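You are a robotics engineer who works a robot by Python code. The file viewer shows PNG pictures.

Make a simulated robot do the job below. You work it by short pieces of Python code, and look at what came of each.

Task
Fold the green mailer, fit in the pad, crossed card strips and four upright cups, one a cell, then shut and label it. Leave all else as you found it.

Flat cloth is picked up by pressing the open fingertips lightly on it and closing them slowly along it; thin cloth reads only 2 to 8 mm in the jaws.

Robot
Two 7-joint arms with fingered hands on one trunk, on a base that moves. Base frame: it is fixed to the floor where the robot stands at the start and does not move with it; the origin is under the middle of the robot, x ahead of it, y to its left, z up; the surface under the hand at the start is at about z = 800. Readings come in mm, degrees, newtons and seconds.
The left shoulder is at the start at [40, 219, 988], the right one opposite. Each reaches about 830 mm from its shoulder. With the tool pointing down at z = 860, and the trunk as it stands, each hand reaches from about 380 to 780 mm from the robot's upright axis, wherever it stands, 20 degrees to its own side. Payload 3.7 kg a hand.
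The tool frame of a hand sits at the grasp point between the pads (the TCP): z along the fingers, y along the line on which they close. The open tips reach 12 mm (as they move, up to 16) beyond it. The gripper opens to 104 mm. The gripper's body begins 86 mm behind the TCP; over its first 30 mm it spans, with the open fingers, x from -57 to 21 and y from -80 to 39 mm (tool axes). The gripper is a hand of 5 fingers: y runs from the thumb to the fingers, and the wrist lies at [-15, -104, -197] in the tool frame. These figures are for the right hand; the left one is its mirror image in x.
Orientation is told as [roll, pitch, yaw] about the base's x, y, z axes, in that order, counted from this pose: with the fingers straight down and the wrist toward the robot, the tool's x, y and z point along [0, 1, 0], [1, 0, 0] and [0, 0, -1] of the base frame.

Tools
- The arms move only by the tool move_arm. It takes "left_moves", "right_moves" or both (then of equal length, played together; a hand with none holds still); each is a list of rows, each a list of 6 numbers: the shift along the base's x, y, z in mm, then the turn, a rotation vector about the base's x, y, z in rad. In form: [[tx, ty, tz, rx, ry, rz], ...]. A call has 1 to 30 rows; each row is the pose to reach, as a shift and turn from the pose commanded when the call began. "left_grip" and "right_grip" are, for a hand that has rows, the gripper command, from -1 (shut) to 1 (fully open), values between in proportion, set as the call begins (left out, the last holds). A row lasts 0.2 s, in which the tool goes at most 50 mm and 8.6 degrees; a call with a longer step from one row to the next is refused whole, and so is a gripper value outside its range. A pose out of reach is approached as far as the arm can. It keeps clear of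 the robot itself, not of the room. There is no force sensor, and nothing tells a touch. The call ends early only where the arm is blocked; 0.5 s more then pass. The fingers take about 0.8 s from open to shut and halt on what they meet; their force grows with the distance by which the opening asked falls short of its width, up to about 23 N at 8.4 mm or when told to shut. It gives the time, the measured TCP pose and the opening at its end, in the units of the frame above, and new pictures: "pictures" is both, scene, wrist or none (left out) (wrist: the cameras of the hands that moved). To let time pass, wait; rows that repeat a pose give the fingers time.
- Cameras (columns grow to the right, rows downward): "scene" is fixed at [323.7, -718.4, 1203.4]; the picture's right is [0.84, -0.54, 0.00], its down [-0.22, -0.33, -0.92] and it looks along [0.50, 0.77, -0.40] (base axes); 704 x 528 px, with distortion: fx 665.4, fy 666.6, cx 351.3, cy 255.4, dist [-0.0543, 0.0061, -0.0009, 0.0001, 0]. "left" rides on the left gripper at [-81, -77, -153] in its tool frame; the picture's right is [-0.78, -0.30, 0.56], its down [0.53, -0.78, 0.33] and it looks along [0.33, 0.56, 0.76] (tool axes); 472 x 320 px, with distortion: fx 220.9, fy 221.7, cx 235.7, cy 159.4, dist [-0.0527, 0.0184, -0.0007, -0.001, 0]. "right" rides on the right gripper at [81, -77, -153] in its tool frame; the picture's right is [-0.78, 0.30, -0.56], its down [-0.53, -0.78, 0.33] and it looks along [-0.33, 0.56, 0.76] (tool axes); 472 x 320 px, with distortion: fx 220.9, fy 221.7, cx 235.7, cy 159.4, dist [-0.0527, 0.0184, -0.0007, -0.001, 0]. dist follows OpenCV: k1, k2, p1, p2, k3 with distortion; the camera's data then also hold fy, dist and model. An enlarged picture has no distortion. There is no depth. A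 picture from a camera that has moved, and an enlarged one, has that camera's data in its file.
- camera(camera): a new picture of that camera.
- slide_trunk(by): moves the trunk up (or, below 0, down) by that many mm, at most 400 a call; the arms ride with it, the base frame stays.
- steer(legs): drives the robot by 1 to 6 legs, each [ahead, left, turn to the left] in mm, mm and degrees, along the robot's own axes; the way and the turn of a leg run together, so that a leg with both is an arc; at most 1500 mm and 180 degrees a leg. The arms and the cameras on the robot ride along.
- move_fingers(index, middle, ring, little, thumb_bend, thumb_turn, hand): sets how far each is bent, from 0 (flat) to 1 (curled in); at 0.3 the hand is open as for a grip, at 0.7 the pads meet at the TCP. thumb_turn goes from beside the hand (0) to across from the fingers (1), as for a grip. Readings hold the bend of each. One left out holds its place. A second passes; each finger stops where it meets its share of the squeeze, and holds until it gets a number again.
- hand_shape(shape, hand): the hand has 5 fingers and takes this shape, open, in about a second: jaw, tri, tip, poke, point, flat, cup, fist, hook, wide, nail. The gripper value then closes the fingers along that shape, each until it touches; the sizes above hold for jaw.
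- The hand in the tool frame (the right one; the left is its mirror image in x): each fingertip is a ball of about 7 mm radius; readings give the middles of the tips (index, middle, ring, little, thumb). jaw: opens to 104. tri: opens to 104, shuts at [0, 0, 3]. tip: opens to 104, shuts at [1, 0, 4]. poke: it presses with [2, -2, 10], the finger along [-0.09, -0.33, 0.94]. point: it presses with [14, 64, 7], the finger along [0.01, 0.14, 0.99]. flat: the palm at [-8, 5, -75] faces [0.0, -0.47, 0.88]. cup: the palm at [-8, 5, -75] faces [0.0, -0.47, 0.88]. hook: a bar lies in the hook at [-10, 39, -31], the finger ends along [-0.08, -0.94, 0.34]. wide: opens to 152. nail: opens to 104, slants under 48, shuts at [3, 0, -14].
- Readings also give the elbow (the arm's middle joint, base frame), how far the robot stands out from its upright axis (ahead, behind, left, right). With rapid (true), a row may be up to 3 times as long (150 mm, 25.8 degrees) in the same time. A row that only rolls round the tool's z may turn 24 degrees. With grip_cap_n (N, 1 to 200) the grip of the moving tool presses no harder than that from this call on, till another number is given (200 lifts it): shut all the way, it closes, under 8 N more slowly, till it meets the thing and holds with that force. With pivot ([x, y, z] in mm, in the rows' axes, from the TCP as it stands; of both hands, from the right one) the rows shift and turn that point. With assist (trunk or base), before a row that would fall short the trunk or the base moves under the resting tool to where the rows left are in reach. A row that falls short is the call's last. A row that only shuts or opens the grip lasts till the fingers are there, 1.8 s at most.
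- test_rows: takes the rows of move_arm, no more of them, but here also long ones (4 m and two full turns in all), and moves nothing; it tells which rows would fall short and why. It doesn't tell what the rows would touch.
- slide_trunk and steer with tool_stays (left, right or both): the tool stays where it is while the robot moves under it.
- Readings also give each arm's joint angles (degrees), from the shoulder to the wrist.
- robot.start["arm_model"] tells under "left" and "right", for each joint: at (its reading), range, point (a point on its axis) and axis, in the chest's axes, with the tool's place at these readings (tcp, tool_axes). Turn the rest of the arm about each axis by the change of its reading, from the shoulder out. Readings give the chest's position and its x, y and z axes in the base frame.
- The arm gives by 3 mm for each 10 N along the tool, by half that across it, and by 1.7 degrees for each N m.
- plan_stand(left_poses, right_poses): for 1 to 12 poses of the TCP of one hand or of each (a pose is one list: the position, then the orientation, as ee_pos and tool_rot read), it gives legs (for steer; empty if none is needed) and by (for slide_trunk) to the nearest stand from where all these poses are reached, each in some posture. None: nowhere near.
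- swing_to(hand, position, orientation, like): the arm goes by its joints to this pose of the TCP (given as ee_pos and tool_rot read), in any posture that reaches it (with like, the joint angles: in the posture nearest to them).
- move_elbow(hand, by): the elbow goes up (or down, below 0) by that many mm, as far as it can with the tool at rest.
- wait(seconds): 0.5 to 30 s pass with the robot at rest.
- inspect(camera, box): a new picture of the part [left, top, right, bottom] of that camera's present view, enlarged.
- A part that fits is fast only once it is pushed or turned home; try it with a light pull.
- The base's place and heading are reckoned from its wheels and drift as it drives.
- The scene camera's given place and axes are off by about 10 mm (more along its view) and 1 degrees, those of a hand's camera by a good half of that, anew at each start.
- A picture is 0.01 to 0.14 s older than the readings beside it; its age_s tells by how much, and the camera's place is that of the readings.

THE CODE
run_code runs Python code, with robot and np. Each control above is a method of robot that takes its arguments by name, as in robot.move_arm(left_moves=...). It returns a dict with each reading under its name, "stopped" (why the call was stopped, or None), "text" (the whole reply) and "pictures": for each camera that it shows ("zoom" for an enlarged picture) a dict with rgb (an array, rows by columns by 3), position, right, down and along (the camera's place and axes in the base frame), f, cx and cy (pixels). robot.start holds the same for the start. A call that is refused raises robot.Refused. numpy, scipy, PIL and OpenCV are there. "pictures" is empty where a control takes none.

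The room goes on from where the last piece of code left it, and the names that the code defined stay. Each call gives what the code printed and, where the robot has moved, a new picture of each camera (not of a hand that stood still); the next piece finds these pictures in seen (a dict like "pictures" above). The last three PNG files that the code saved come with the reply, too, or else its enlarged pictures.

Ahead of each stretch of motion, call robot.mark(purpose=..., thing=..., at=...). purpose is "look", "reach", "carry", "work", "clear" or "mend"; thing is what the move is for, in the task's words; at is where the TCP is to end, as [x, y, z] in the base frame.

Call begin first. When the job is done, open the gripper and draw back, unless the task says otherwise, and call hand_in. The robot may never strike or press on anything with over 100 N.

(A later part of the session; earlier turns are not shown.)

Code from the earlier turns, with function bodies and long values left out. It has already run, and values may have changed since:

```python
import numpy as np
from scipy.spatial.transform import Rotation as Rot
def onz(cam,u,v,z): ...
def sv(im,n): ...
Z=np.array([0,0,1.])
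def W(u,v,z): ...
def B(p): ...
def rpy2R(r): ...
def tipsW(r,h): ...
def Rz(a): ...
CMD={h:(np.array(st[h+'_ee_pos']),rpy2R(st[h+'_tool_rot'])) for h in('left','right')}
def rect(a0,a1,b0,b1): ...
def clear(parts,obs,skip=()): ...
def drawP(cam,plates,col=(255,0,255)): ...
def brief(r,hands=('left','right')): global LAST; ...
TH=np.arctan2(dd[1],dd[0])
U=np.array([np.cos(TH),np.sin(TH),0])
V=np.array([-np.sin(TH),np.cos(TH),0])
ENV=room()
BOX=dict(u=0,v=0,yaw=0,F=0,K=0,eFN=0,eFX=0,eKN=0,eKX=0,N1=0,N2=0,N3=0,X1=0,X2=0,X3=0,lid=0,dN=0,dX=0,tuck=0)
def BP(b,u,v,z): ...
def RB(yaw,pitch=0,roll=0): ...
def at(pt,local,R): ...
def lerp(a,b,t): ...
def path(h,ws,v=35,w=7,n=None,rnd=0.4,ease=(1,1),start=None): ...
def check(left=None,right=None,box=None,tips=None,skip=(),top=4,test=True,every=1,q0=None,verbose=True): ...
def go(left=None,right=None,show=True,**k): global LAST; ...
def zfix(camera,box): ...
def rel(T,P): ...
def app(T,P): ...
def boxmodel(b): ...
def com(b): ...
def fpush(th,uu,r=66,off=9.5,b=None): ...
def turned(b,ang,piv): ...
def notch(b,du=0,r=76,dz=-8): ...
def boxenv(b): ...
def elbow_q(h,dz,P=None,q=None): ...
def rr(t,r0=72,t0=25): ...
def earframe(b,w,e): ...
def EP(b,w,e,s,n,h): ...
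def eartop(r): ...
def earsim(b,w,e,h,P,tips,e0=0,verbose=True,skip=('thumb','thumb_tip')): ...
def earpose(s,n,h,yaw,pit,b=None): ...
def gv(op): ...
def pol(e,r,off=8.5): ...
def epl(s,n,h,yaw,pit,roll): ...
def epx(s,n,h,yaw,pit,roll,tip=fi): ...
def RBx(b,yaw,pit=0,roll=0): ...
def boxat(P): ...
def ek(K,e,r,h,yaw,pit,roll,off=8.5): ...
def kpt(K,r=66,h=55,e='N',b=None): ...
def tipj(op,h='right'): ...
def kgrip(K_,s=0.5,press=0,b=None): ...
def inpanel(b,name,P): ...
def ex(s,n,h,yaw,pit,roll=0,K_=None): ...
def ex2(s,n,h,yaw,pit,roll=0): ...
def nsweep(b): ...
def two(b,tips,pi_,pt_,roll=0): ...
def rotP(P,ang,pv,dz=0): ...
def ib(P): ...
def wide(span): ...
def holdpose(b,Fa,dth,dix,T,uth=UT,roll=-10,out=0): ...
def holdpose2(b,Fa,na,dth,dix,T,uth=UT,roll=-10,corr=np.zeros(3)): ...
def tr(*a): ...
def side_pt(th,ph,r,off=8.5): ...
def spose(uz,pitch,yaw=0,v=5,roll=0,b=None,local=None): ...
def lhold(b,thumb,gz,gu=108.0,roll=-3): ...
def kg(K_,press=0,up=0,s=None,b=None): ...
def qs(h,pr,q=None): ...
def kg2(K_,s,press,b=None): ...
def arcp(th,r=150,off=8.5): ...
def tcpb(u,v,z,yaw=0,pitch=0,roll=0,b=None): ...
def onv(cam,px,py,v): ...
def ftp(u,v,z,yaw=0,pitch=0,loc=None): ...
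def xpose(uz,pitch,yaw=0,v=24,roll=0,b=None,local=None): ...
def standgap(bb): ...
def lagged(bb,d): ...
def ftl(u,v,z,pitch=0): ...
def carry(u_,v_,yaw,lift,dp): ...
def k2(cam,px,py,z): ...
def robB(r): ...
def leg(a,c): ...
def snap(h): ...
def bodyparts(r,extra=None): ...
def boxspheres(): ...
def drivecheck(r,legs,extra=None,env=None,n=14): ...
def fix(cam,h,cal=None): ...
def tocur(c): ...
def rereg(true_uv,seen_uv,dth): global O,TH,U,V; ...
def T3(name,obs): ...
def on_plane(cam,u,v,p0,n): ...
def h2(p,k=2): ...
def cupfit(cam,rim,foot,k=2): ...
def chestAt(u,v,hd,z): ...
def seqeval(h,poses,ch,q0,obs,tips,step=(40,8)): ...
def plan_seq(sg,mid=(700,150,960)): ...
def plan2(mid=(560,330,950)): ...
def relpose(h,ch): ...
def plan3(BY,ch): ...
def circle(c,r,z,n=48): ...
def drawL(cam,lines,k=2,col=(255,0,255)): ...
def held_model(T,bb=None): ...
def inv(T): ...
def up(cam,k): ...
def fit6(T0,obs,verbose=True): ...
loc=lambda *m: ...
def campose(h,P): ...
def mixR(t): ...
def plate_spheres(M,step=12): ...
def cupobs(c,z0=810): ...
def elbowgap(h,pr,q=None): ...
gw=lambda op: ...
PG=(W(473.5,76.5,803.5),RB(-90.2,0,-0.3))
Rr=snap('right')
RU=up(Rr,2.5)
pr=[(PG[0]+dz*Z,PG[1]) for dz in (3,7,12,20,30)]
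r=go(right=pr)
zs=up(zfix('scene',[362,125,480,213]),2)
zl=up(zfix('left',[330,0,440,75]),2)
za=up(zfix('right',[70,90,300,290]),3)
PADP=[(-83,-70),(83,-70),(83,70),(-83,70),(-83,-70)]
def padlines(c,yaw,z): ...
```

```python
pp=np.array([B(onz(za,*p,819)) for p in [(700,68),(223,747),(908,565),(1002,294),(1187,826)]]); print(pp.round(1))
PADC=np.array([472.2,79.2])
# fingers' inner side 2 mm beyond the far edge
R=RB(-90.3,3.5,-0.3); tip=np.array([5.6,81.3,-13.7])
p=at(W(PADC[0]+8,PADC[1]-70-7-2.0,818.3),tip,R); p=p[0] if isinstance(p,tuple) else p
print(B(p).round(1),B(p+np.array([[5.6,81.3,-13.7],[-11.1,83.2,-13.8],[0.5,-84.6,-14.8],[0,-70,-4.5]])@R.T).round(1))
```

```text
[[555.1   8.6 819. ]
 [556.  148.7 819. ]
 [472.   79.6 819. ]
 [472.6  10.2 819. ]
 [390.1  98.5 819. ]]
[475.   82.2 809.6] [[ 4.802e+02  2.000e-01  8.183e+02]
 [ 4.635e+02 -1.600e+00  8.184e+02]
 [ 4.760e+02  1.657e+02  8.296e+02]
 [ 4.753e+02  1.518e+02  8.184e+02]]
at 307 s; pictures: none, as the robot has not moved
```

```python
PG=(W(473.0,80.6,806.3),R)
pr=[lerp(CMD['right'],(PG[0]+26*Z,R),t) for t in (.3,.6,.85,1)]+[(PG[0]+dz*Z,R) for dz in (21,14,7,2,0)]
robot.mark(purpose='mend',thing='pad',at=[float(x) for x in PG[0]])
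r=go(right=pr,right_grip=1.0,grip_cap_n=10); print(r['right_fingertips'],r['right_bend'])
zs=up(zfix('scene',[362,125,480,213]),2); sv(zs['rgb'],'a.png')
zl=up(zfix('left',[330,0,440,75]),2); sv(zl['rgb'],'c.png')
zr=up(zfix('right',[220,85,320,160]),2); sv(zr['rgb'],'b.png')
```

```text
t 309.1 stopped: None robot [996.8, 897.6, -27.1] chest [1000.4, 896.1, 1193.1]
  right B [476.2  82.  810.2] rpyB [ -0.3   2.8 -90.3] open 152.1 q [-1, 80, -23, 93, 42, -51, 72] elbowB [ 262.  353. 1130.]
   right lag [3.2 1.4 3.9] deg 0.7 tipsB [[481.6, -1.3, 820.2], [465.0, -1.9, 819.9], [447.8, -1.2, 823.6], [429.7, 3.9, 844.1], [476.4, 165.0, 830.7]]
[[5.8, 82.6, -14.1], [-10.8, 83.4, -13.7], [-28.0, 82.6, -17.3], [-46.2, 76.6, -37.4], [-0.3, -83.9, -16.4]] [0.15, 0.16, 0.13, 0.0, 0.0, 1.0]
at 309 s; pictures: scene, right, a.png, c.png, b.png
```

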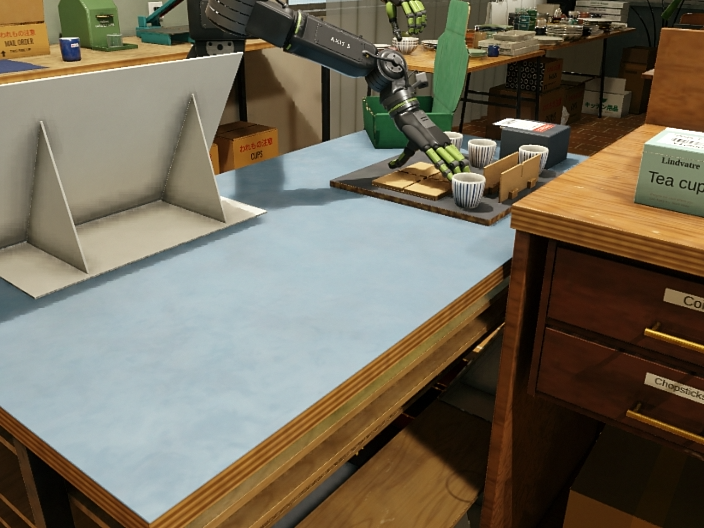

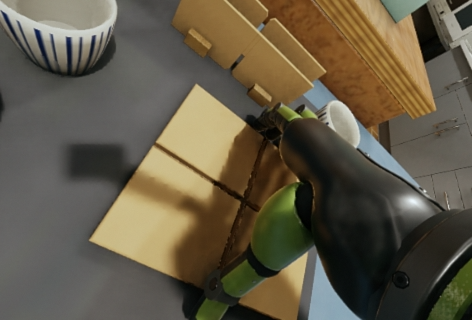

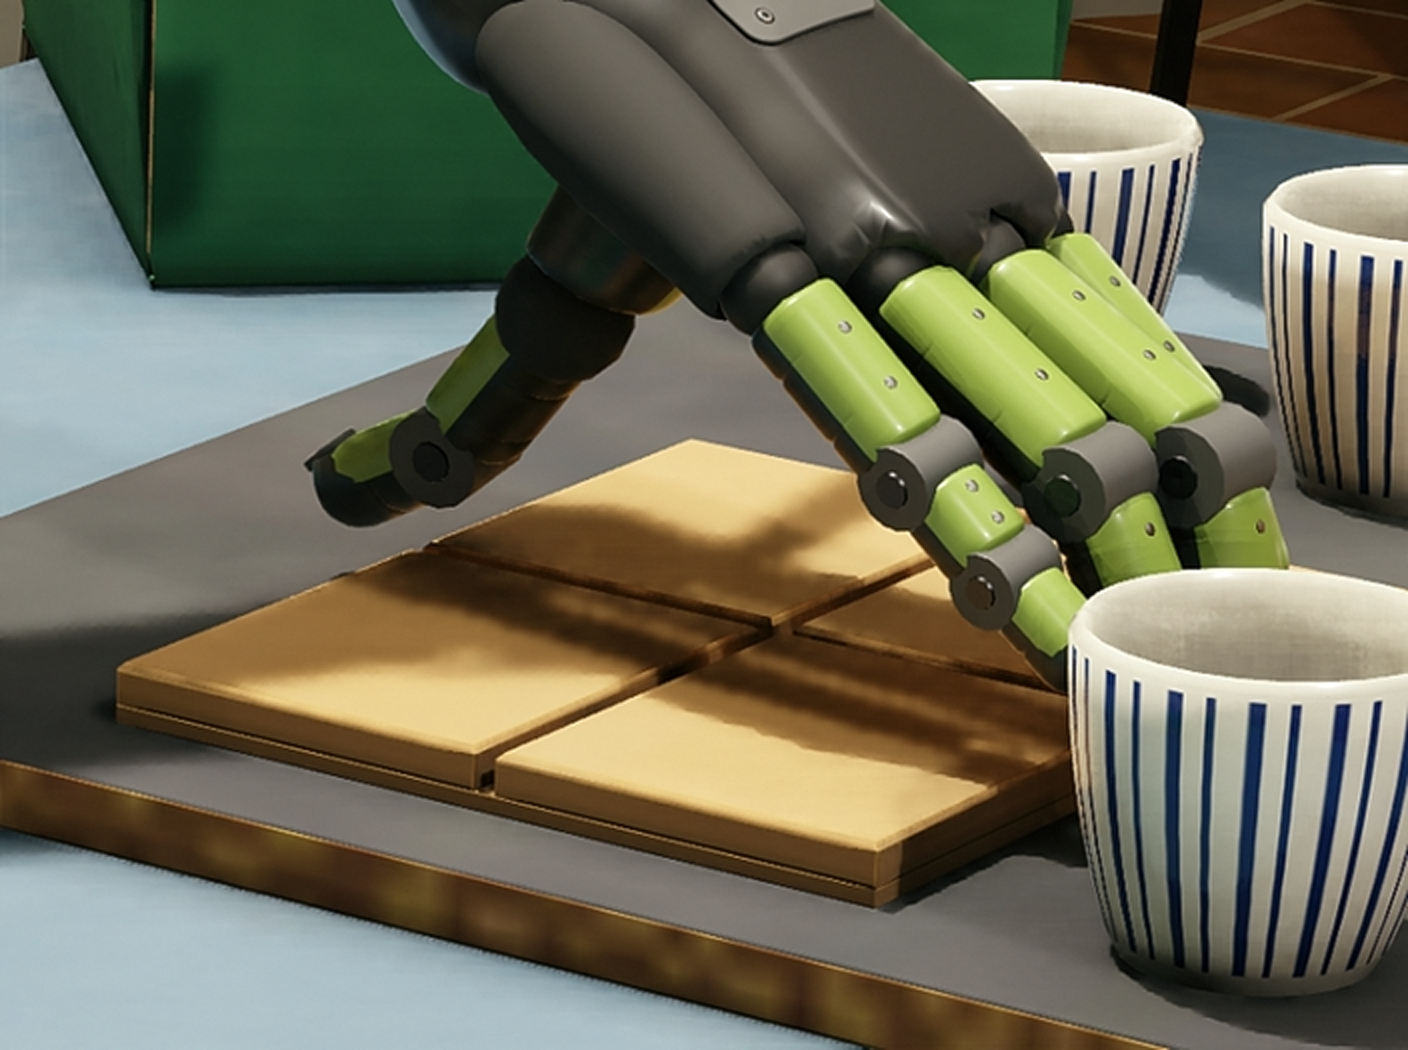

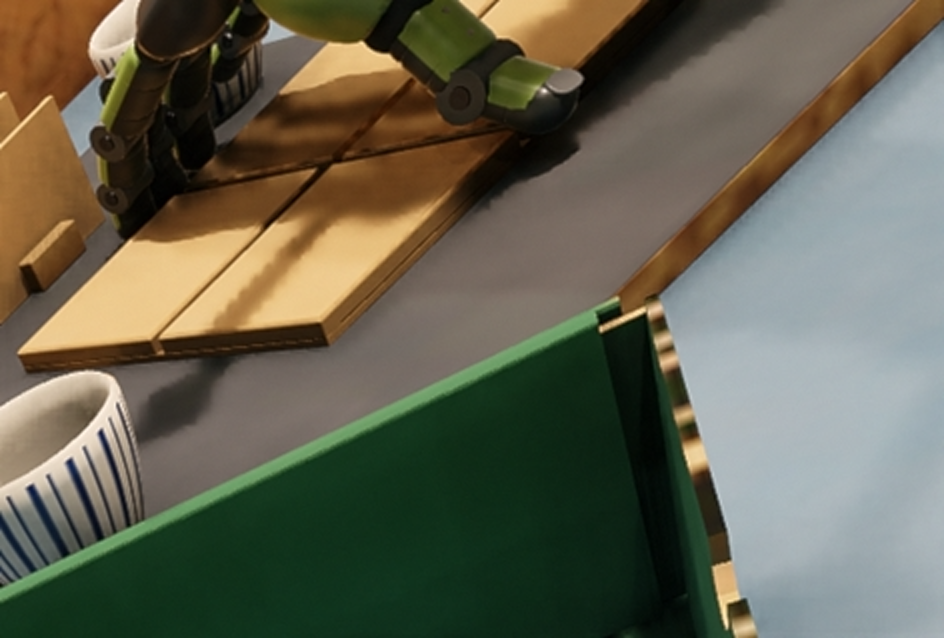

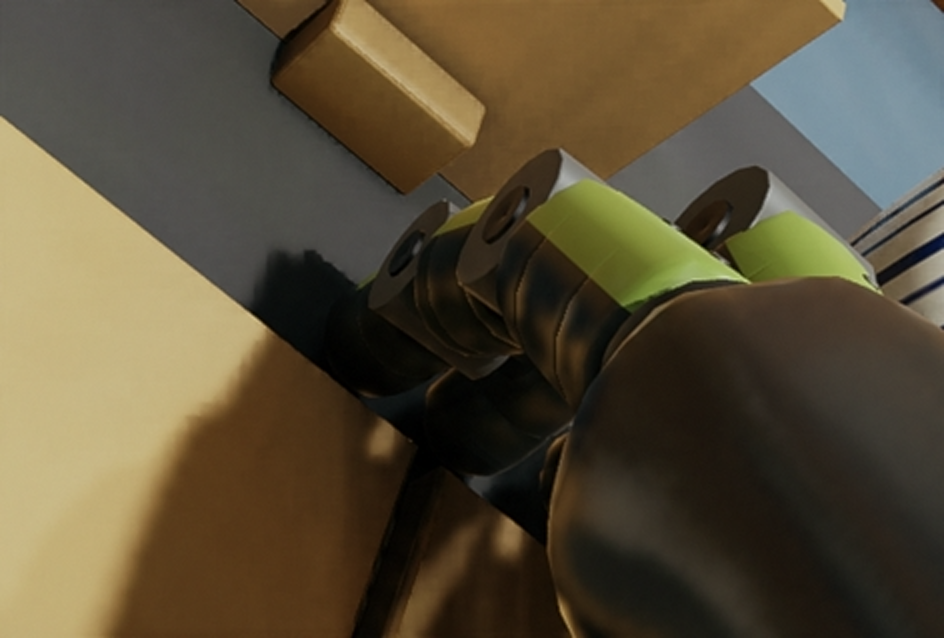

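```python
R=RB(-90.3,4.4,-0.3); PG=(W(473.0,81.6,808.3),R)
r=go(right=[PG])
r=robot.move_fingers(thumb_bend=0.25,hand='right'); brief(r,['right']); print(r['right_fingertips'],r['right_bend'],B(tipsW(r,'right')).round(1).tolist())
zs=up(zfix('scene',[362,125,480,213]),2); sv(zs['rgb'],'a.png')
zl=up(zfix('left',[330,0,440,75]),2); sv(zl['rgb'],'c.png')
zr=up(zfix('right',[220,85,320,160]),2); sv(zr['rgb'],'b.png')
```

```text
t 309.6 stopped: None robot [996.8, 897.5, -27.1] chest [999.2, 896.0, 1192.5]
  right B [474.9  83.1 811.2] rpyB [ -0.2   3.9 -90.2] open 152.1 q [0, 80, -23, 93, 44, -52, 71] elbowB [ 261.  355. 1133.]
   right lag [1.9 1.5 2.9] deg 0.5 tipsB [[480.4, -0.3, 819.6], [463.8, -1.0, 819.2], [446.6, -0.4, 822.9], [428.5, 4.3, 843.5], [474.9, 165.7, 833.3]]
t 310.9 stopped: None robot [996.8, 897.5, -27.1] chest [999.9, 897.8, 1192.4]
  right B [476.2  83.8 811.8] rpyB [ -0.3   4.2 -90.5] open 135.0 q [0, 80, -23, 93, 45, -52, 70] elbowB [ 261.  355. 1133.]
[[5.7, 84.3, -16.3], [-11.0, 84.2, -13.9], [-27.5, 83.1, -17.4], [-46.2, 76.6, -37.4], [-10.2, -65.2, -2.1]] [0.13, 0.15, 0.12, 0.0, 0.2, 1.0] [[481.3, -1.5, 821.9], [464.6, -1.1, 819.6], [448.1, -0.1, 823.2], [429.5, 5.1, 843.7], [466.6, 148.8, 818.7]]
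at 311 s; pictures: scene, right, a.png, c.png, b.png
```

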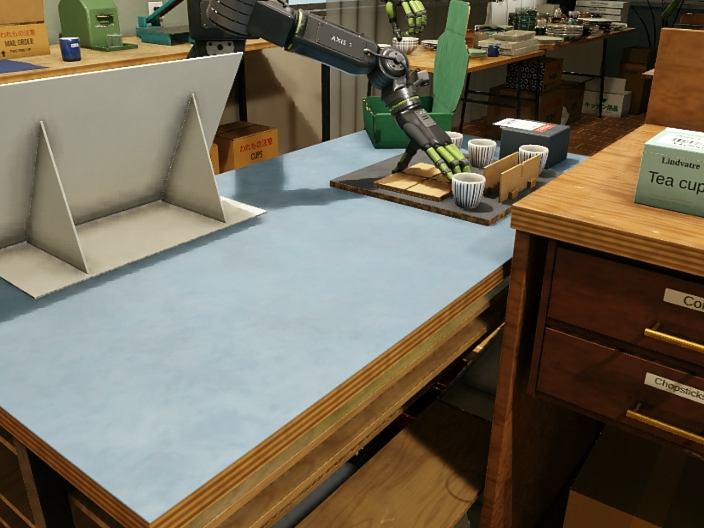

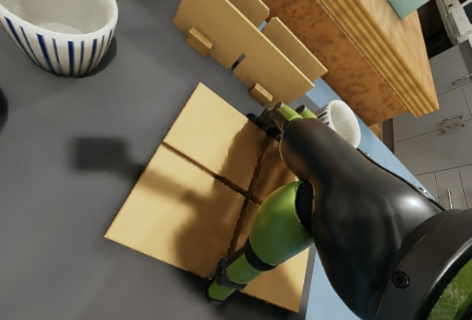

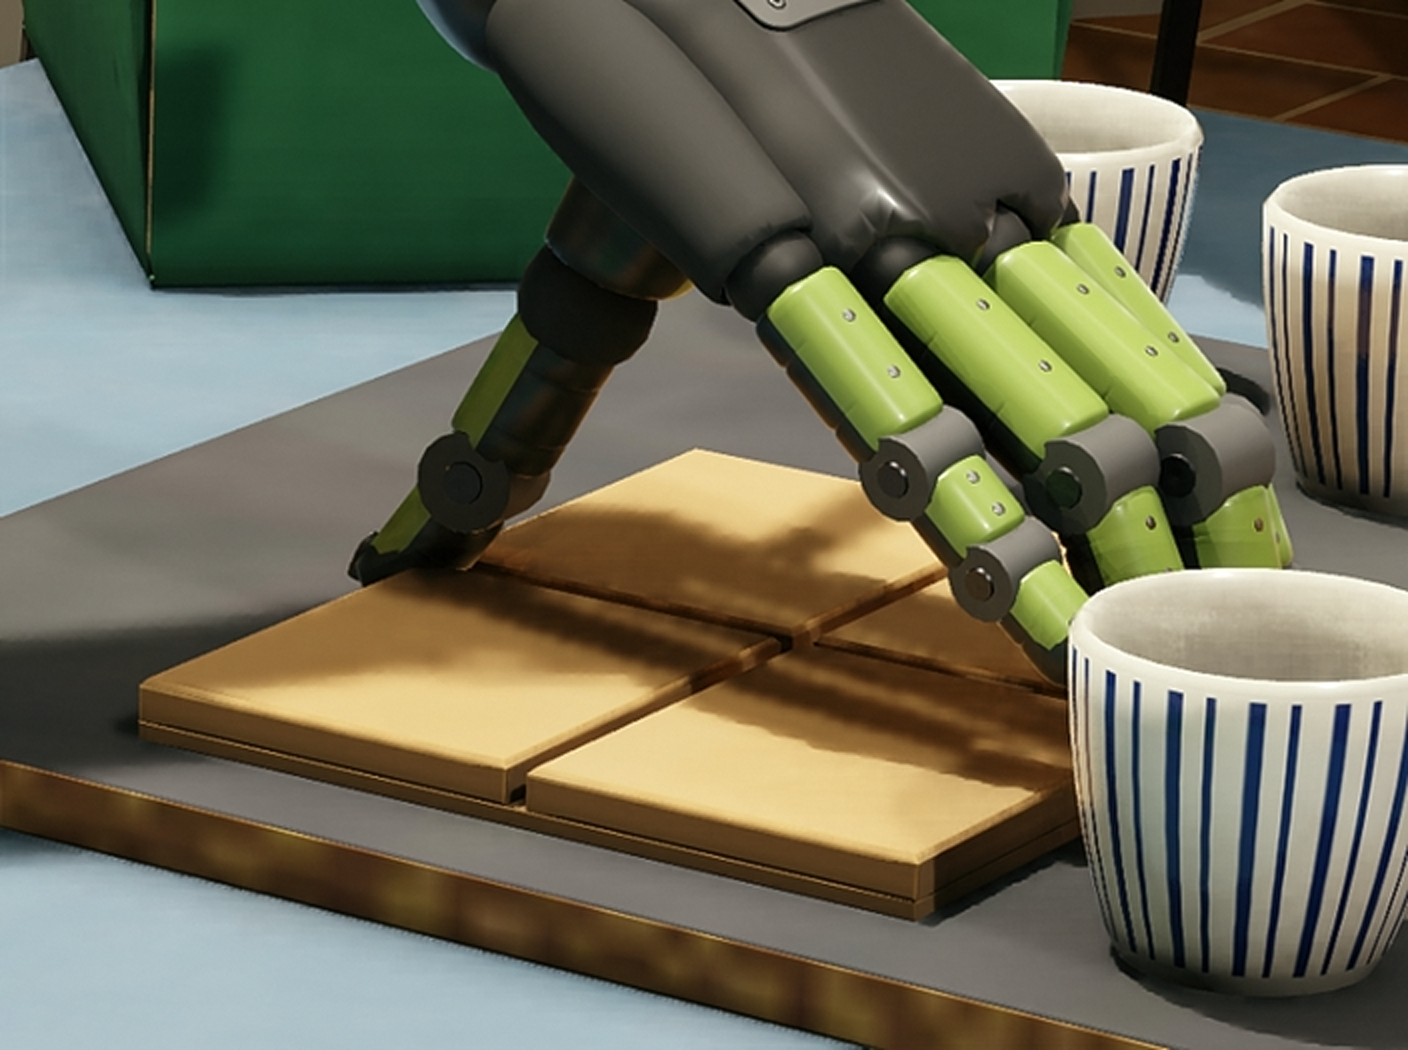

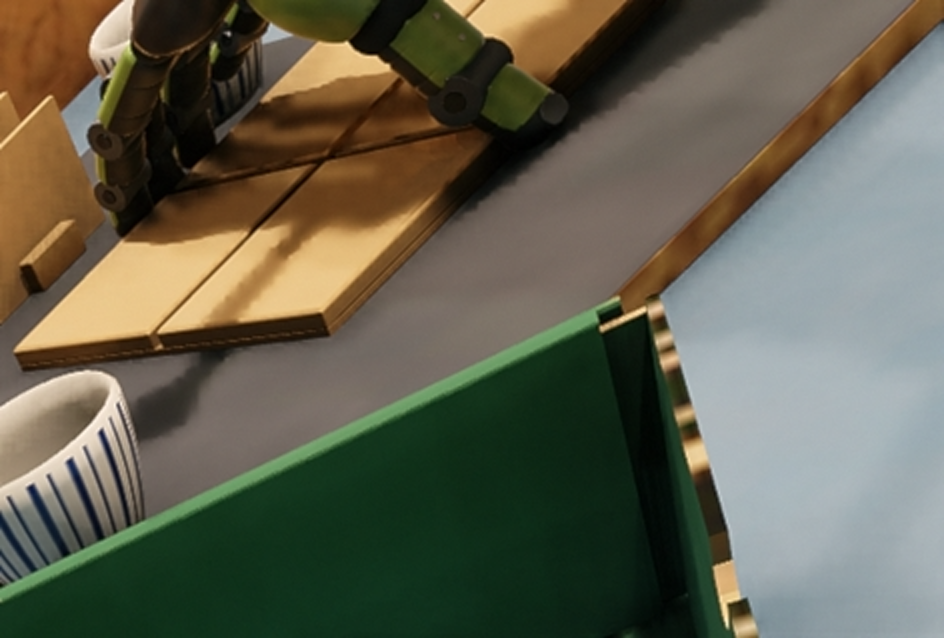

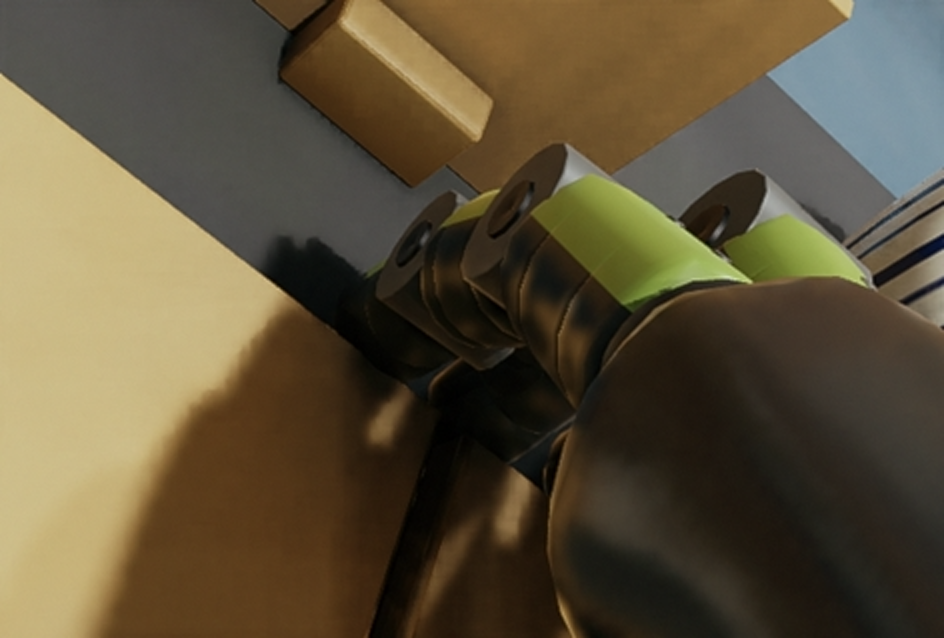

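```python
R2=RB(-90.3,5.4,0.0); P2=(W(473.0,81.6,806.0),R2)
robot.mark(purpose='carry',thing='pad',at=[float(x) for x in BP(BOX,0,0,5)])
pr=[P2,P2,P2]+[(P2[0]+dz*Z,R2) for dz in (3,6,10,16,24)]
r=go(right=pr); print(r['right_fingertips'],r['right_bend'])
zs=up(zfix('scene',[362,125,480,213]),2); sv(zs['rgb'],'a.png')
zl=up(zfix('left',[330,0,440,75]),2); sv(zl['rgb'],'c.png')
```

```text
t 313.0 stopped: None robot [996.8, 897.5, -27.1] chest [999.9, 896.6, 1193.7]
  right B [473.7  82.8 831. ] rpyB [  0.2   5.4 -90.2] open 133.4 q [-1, 84, -22, 94, 50, -52, 69] elbowB [ 256.  350. 1150.]
   right lag [0.7 1.2 1. ] deg 0.2 tipsB [[480.1, -2.2, 838.2], [462.6, -3.6, 836.4], [444.9, -2.8, 840.4], [427.1, 3.2, 860.9], [462.2, 145.5, 837.9]]
[[6.8, 83.9, -15.1], [-10.7, 85.5, -13.5], [-28.4, 84.4, -17.5], [-46.2, 76.6, -37.4], [-11.7, -63.1, -1.0]] [0.13, 0.15, 0.12, 0.0, 0.25, 1.0]
at 313 s; pictures: scene, right, a.png, c.png
```

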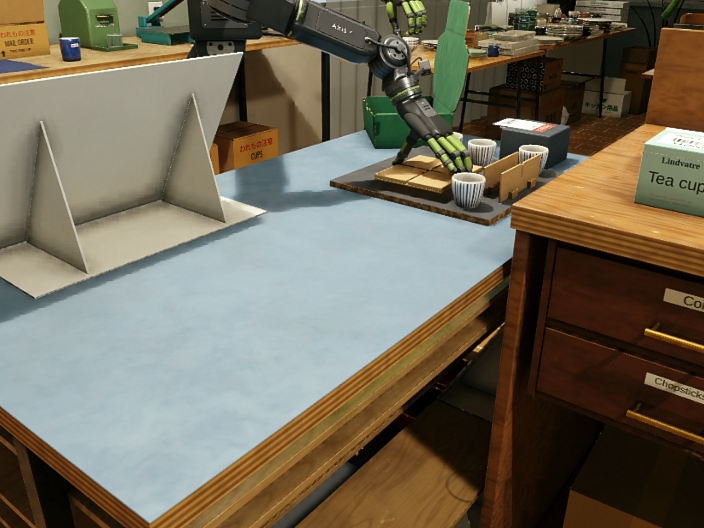

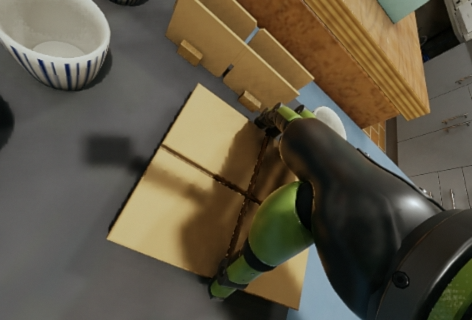

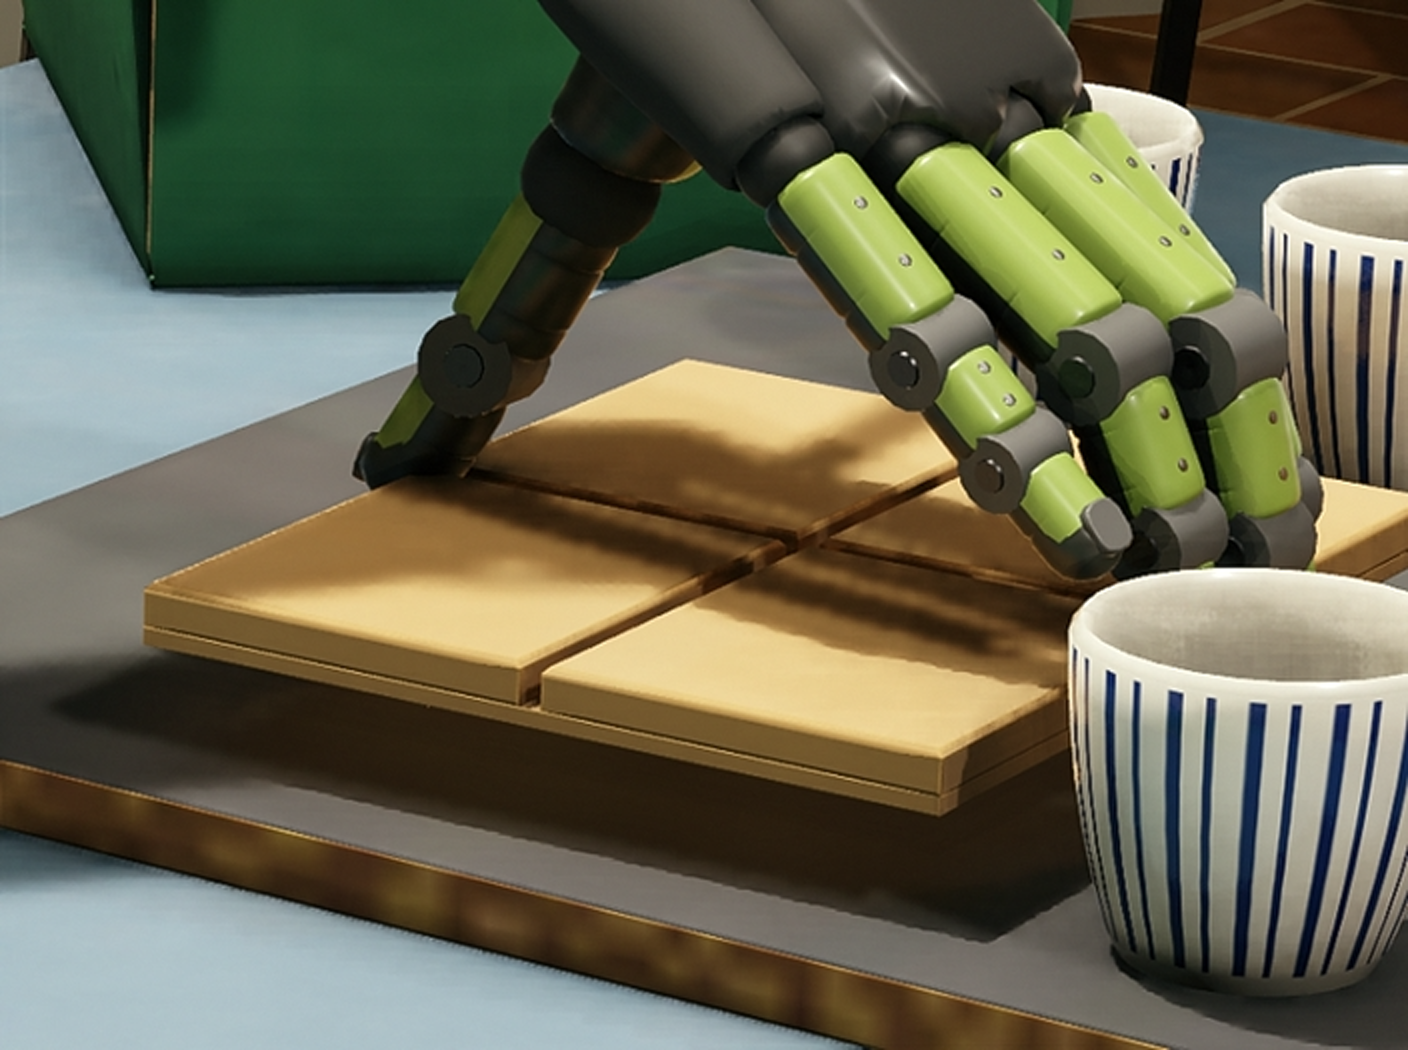

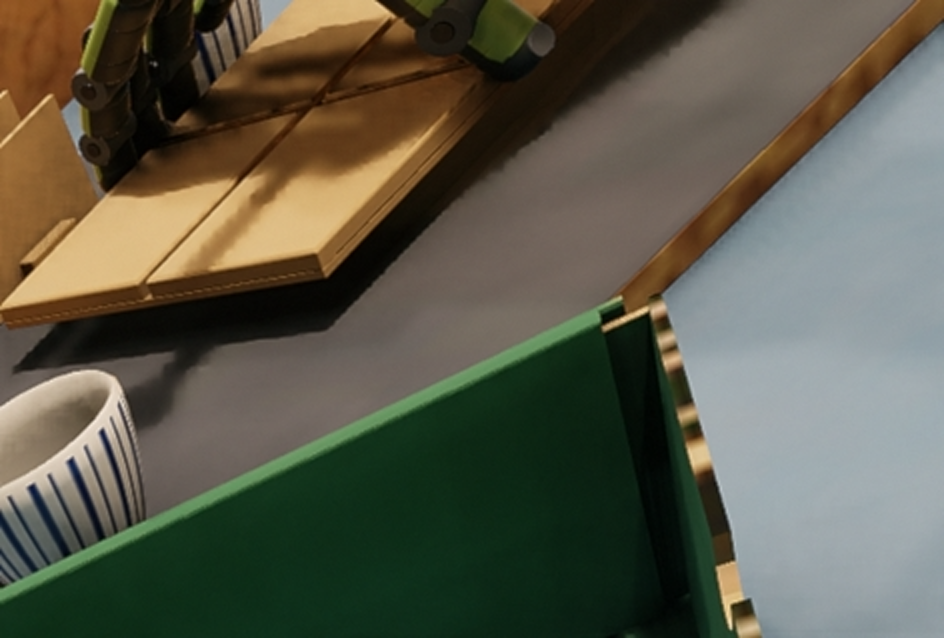

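```python
za=up(zfix('right',[90,70,320,315]),3); sv(za['rgb'],'a.png')
def actual(h): return (np.array(LAST[h+'_ee_pos']),rpy2R(LAST[h+'_tool_rot']))
RBASE=lambda yaw: Rz(np.degrees(TH)+yaw)
def padwire(T,z=9):
    f=lambda pts: np.array([T[0]+T[1]@np.array([*p,z]) for p in pts])
    return [f(PADP),f([(-83,-2),(83,-2)]),f([(-83,2),(83,2)]),f([(-2,-70),(-2,70)]),f([(2,-70),(2,70)])]
Tp=(W(468,72,826),RBASE(0))
sv(drawL(za,padwire(Tp),k=1),'a.png')
```

```text
at 313 s; pictures: a.png
```

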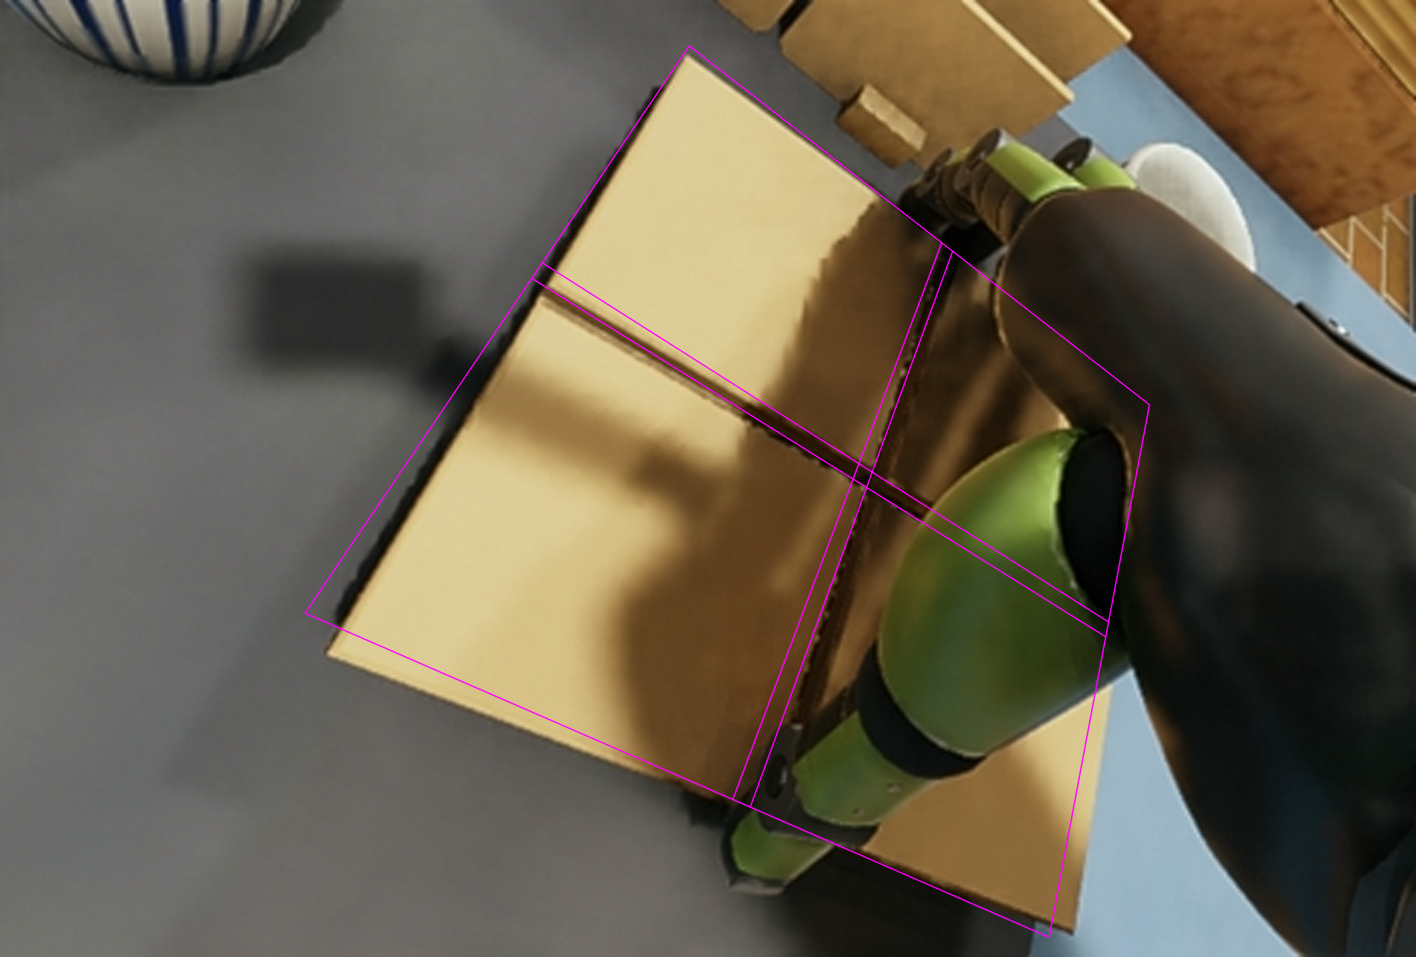

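```python
Tp=fit6(Tp,[(za,(688,55),(83,-70,9)),(za,(326,654),(83,70,9)),(za,(1074,932),(-83,70,9)),(za,(546,290),(83,0,9)),(za,(868,483),(0,0,9.5))])
def show(T): print(B(T[0]).round(1),Rot.from_matrix(Rz(-np.degrees(TH))@T[1]).as_euler('xyz',degrees=True).round(1))
show(Tp)
gp=rel(Tp,actual('right')); print(gp[0].round(1))
tp=(tipsW(LAST,'right')-Tp[0])@Tp[1]; print(tp.round(1))
def padplate(T): return {'pad':(T[0]+5*T[1][:,2],T[1][:,0],T[1][:,1],rect(-83,83,-70,70),5)}
def handfor(T,gg): return app(T,gg)
Tin=lambda z,dv=0,dyaw=0:(BP(BOX,0,dv,3+z),RBASE(BOX['yaw']+dyaw))   # z: pad bottom above the box floor
print(B(Tin(0)[0]))
way=[(W(490,105,872),RBASE(2)),(W(620,225,895),RBASE(22)),(Tin(96)[0]+W(-45,-30,0)-W(0,0,0),RBASE(40)),Tin(85),Tin(55)]
pr=path('right',[handfor(T,gp) for T in way],v=36,w=6)
wl,q=check(right=pr,box=BOX,top=6); print(elbowgap('right',pr))
ob={k:v for k,v in ENV.items() if k[:3] in('cup','str','lbo','lab')}; ob.update(boxmodel(BOX))
print([clear(plate_spheres(padplate(app(P,inv(gp)))),ob)[0][::2] for P in pr])
```

```text
res [0.8 0.3 0.6 0.3 1.5]
[465.2  73.  826.7] [ 1.7 -1.4  2.1]
[9.  9.6 3.8]
[[ 12.4 -75.3  13.4]
 [ -5.1 -76.1  12. ]
 [-22.7 -74.5  16.4]
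 [-39.8 -67.3  37.1]
 [  0.   72.9   9. ]]
[779.5 333.5 803.2]
14 rows; closest: [(7.7, 'r:middle_tip', 'K', 13), (8.3, 'r:middle', 'K', 13), (8.5, 'r:index_tip', 'K', 13), (8.7, 'r:middle_tip', 'lid', 12), (8.8, 'r:middle', 'lid', 13), (9.5, 'r:index', 'K', 13)]
  arm: [(77.2, 'r:upper', 'stand', 4), (176.7, 'l:index', 'r:cam', 12), (180.0, 'l:index_tip', 'r:cam', 13)]
   right q [31, 39, -46, 123, 22, -93, 57] elbow [434. 353. 982.]
   ['every row is in reach']
[(88, 1160), (102, 1181), (101, 1180), (90, 1164), (77, 1138), (71, 1110), (74, 1083), (86, 1058), (107, 1037), (133, 1020), (162, 1007), (192, 994), (198, 985), (195, 982)]
[(16.0, 'cup4'), (33.5, 'cup2'), (17.4, 'cup2'), (20.6, 'cup3'), (25.6, 'cup3'), (15.7, 'N1'), (10.6, 'N2'), (13.2, 'N2'), (14.6, 'N2'), (15.7, 'N2'), (14.4, 'N2'), (8.3, 'N2'), (11.3, 'N3'), (11.3, 'N3')]
at 313 s; pictures: scene
```

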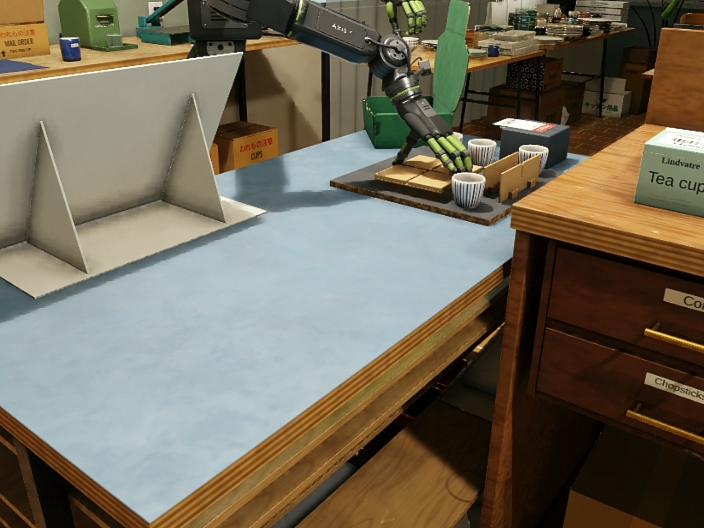

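```python
way=[(W(490,105,878),RBASE(2)),(W(620,225,903),RBASE(22)),(Tin(102)[0]+W(-40,-25,0)-W(0,0,0),RBASE(41)),Tin(92,1),Tin(50,0.5)]
pr=path('right',[handfor(T,gp) for T in way],v=34,w=6)
print([clear(plate_spheres(padplate(app(P,inv(gp)))),ob)[0][::2] for P in pr])
wl,q=check(right=pr,box=BOX,top=4,test=False)
r=go(right=pr); print(r['right_fingertips'],r['right_bend'])
za=up(zfix('right',[40,40,330,320]),3); Tp2=app(actual('right'),inv(gp)); show(Tp2)
sv(drawL(drawP(za,{k:v for k,v in boxmodel(BOX).items() if k in('base','F','K','X3','N3')},(0,255,255)),padwire(Tp2),k=1),'a.png')
zl=up(zfix('left',[290,50,440,160]),2); sv(drawL(zl,padwire(Tp2),k=1),'b.png')
```

```text
[(14.7, 'cup4'), (29.7, 'cup4'), (25.0, 'cup2'), (25.1, 'cup2'), (29.7, 'cup3'), (34.0, 'cup3'), (18.3, 'N2'), (18.4, 'N2'), (20.5, 'N2'), (21.7, 'N2'), (22.1, 'N2'), (21.6, 'N2'), (19.0, 'N2'), (13.5, 'N3'), (11.3, 'N3'), (11.3, 'N3')]
16 rows; closest: [(7.7, 'r:middle_tip', 'K', 15), (8.3, 'r:middle', 'K', 15), (8.6, 'r:index_tip', 'K', 15), (9.1, 'r:thumb_tip', 'F', 15)]
  arm: [(70.8, 'r:upper', 'stand', 6), (177.5, 'l:index', 'r:cam', 14), (180.3, 'l:index_tip', 'r:cam', 14)]
   right q [30, 39, -47, 122, 22, -92, 57] elbow [432. 354. 981.]
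t 317.4 stopped: None robot [996.8, 897.5, -27.1] chest [1001.0, 896.4, 1192.4]
  right B [781.5 348.7 860.1] rpyB [ -0.9   3.4 -48.7] open 133.3 q [31, 39, -48, 123, 22, -93, 58] elbowB [431. 354. 984.]
   right lag [2.5 1.7 3.1] deg 0.4 tipsB [[842.6, 289.8, 870.1], [830.5, 277.1, 868.7], [816.7, 266.1, 873.0], [799.2, 259.5, 893.6], [731.2, 388.3, 865.0]]
[[6.8, 83.9, -15.1], [-10.7, 85.5, -13.5], [-28.4, 84.4, -17.5], [-46.2, 76.6, -37.4], [-11.7, -63.1, -1.0]] [0.13, 0.15, 0.12, 0.0, 0.25, 1.0]
[781.7 335.6 856.3] [-0.3 -0.2 43.7]
at 317 s; pictures: scene, right, a.png, b.png
```

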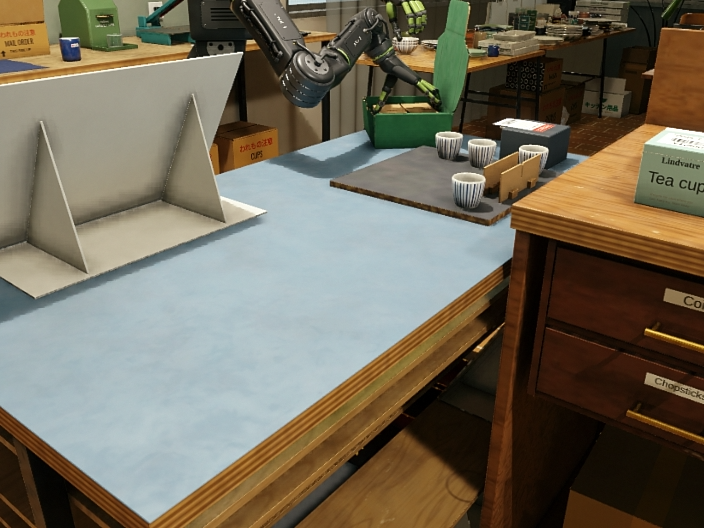

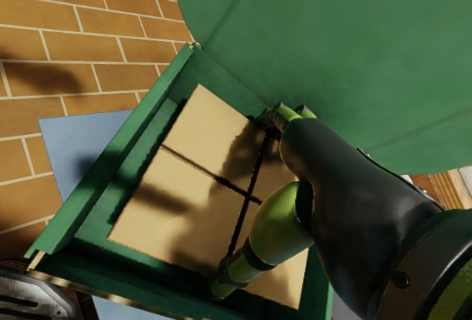

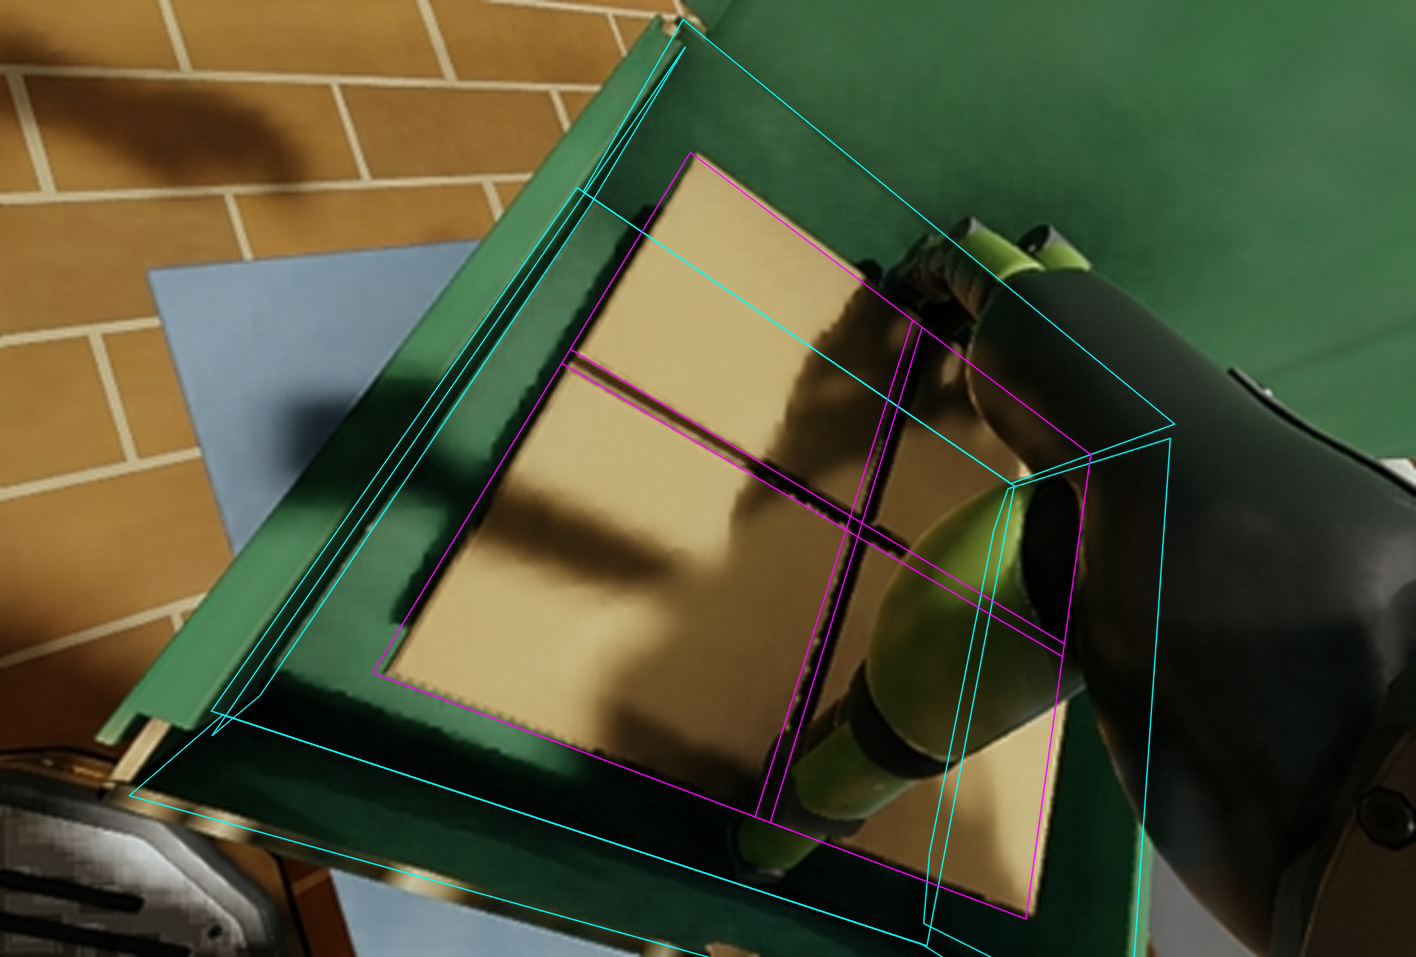

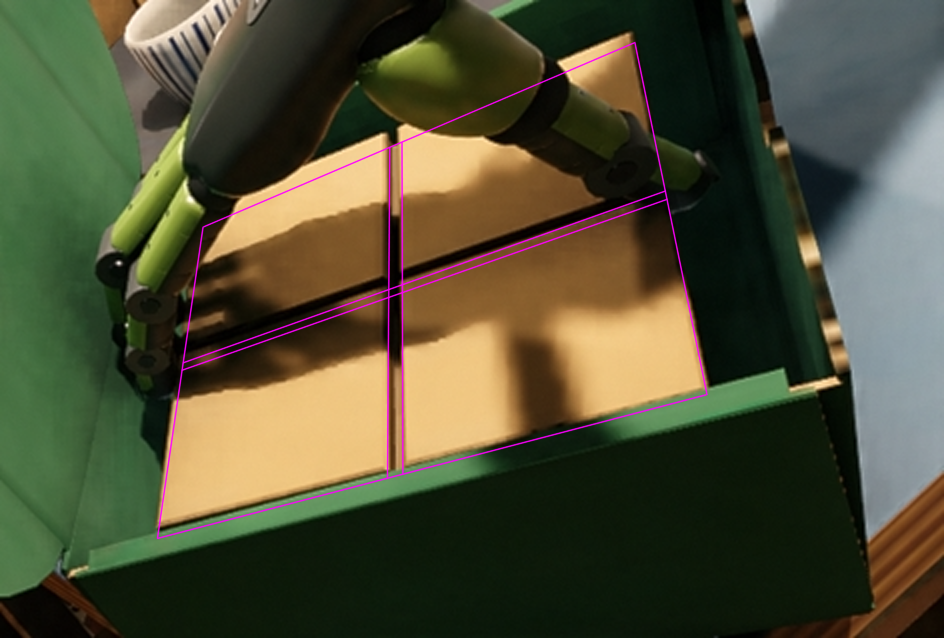

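```python
P=handfor(Tin(-1.0,0.3),gp); P=(P[0]-1.5*U-1.0*V,P[1])
pr=path('right',[P],v=15)
r=go(right=pr); print(r['right_fingertips'],r['right_bend'])
Tp2=app(actual('right'),inv(gp)); show(Tp2); print(ib(Tp2[0]))
za=up(zfix('right',[40,40,330,320]),3); sv(drawL(drawP(za,{k:v for k,v in boxmodel(BOX).items() if k in('base','F','K','X3','N3')},(0,255,255)),padwire(Tp2),k=1),'a.png')
zl=up(zfix('left',[290,50,440,160]),2); sv(zl['rgb'],'b.png')
```

```text
t 318.8 stopped: None robot [996.8, 897.5, -27.1] chest [1000.9, 896.6, 1192.4]
  right B [777.3 348.8 807. ] rpyB [ -0.9   3.4 -48.7] open 133.4 q [26, 39, -50, 118, 16, -84, 59] elbowB [419. 365. 969.]
   right lag [-0.3  3.   1. ] deg 0.4 tipsB [[838.5, 289.9, 817.0], [826.3, 277.2, 815.6], [812.5, 266.2, 819.9], [795.0, 259.6, 840.5], [727.0, 388.4, 811.9]]
[[6.8, 83.9, -15.1], [-10.7, 85.5, -13.5], [-28.4, 84.4, -17.5], [-46.2, 76.6, -37.4], [-11.7, -63.1, -1.0]] [0.13, 0.15, 0.12, 0.0, 0.25, 1.0]
[777.5 335.7 803.2] [-0.3 -0.2 43.7]
[0.1 3.  3. ]
at 319 s; pictures: scene, right, a.png, b.png
```

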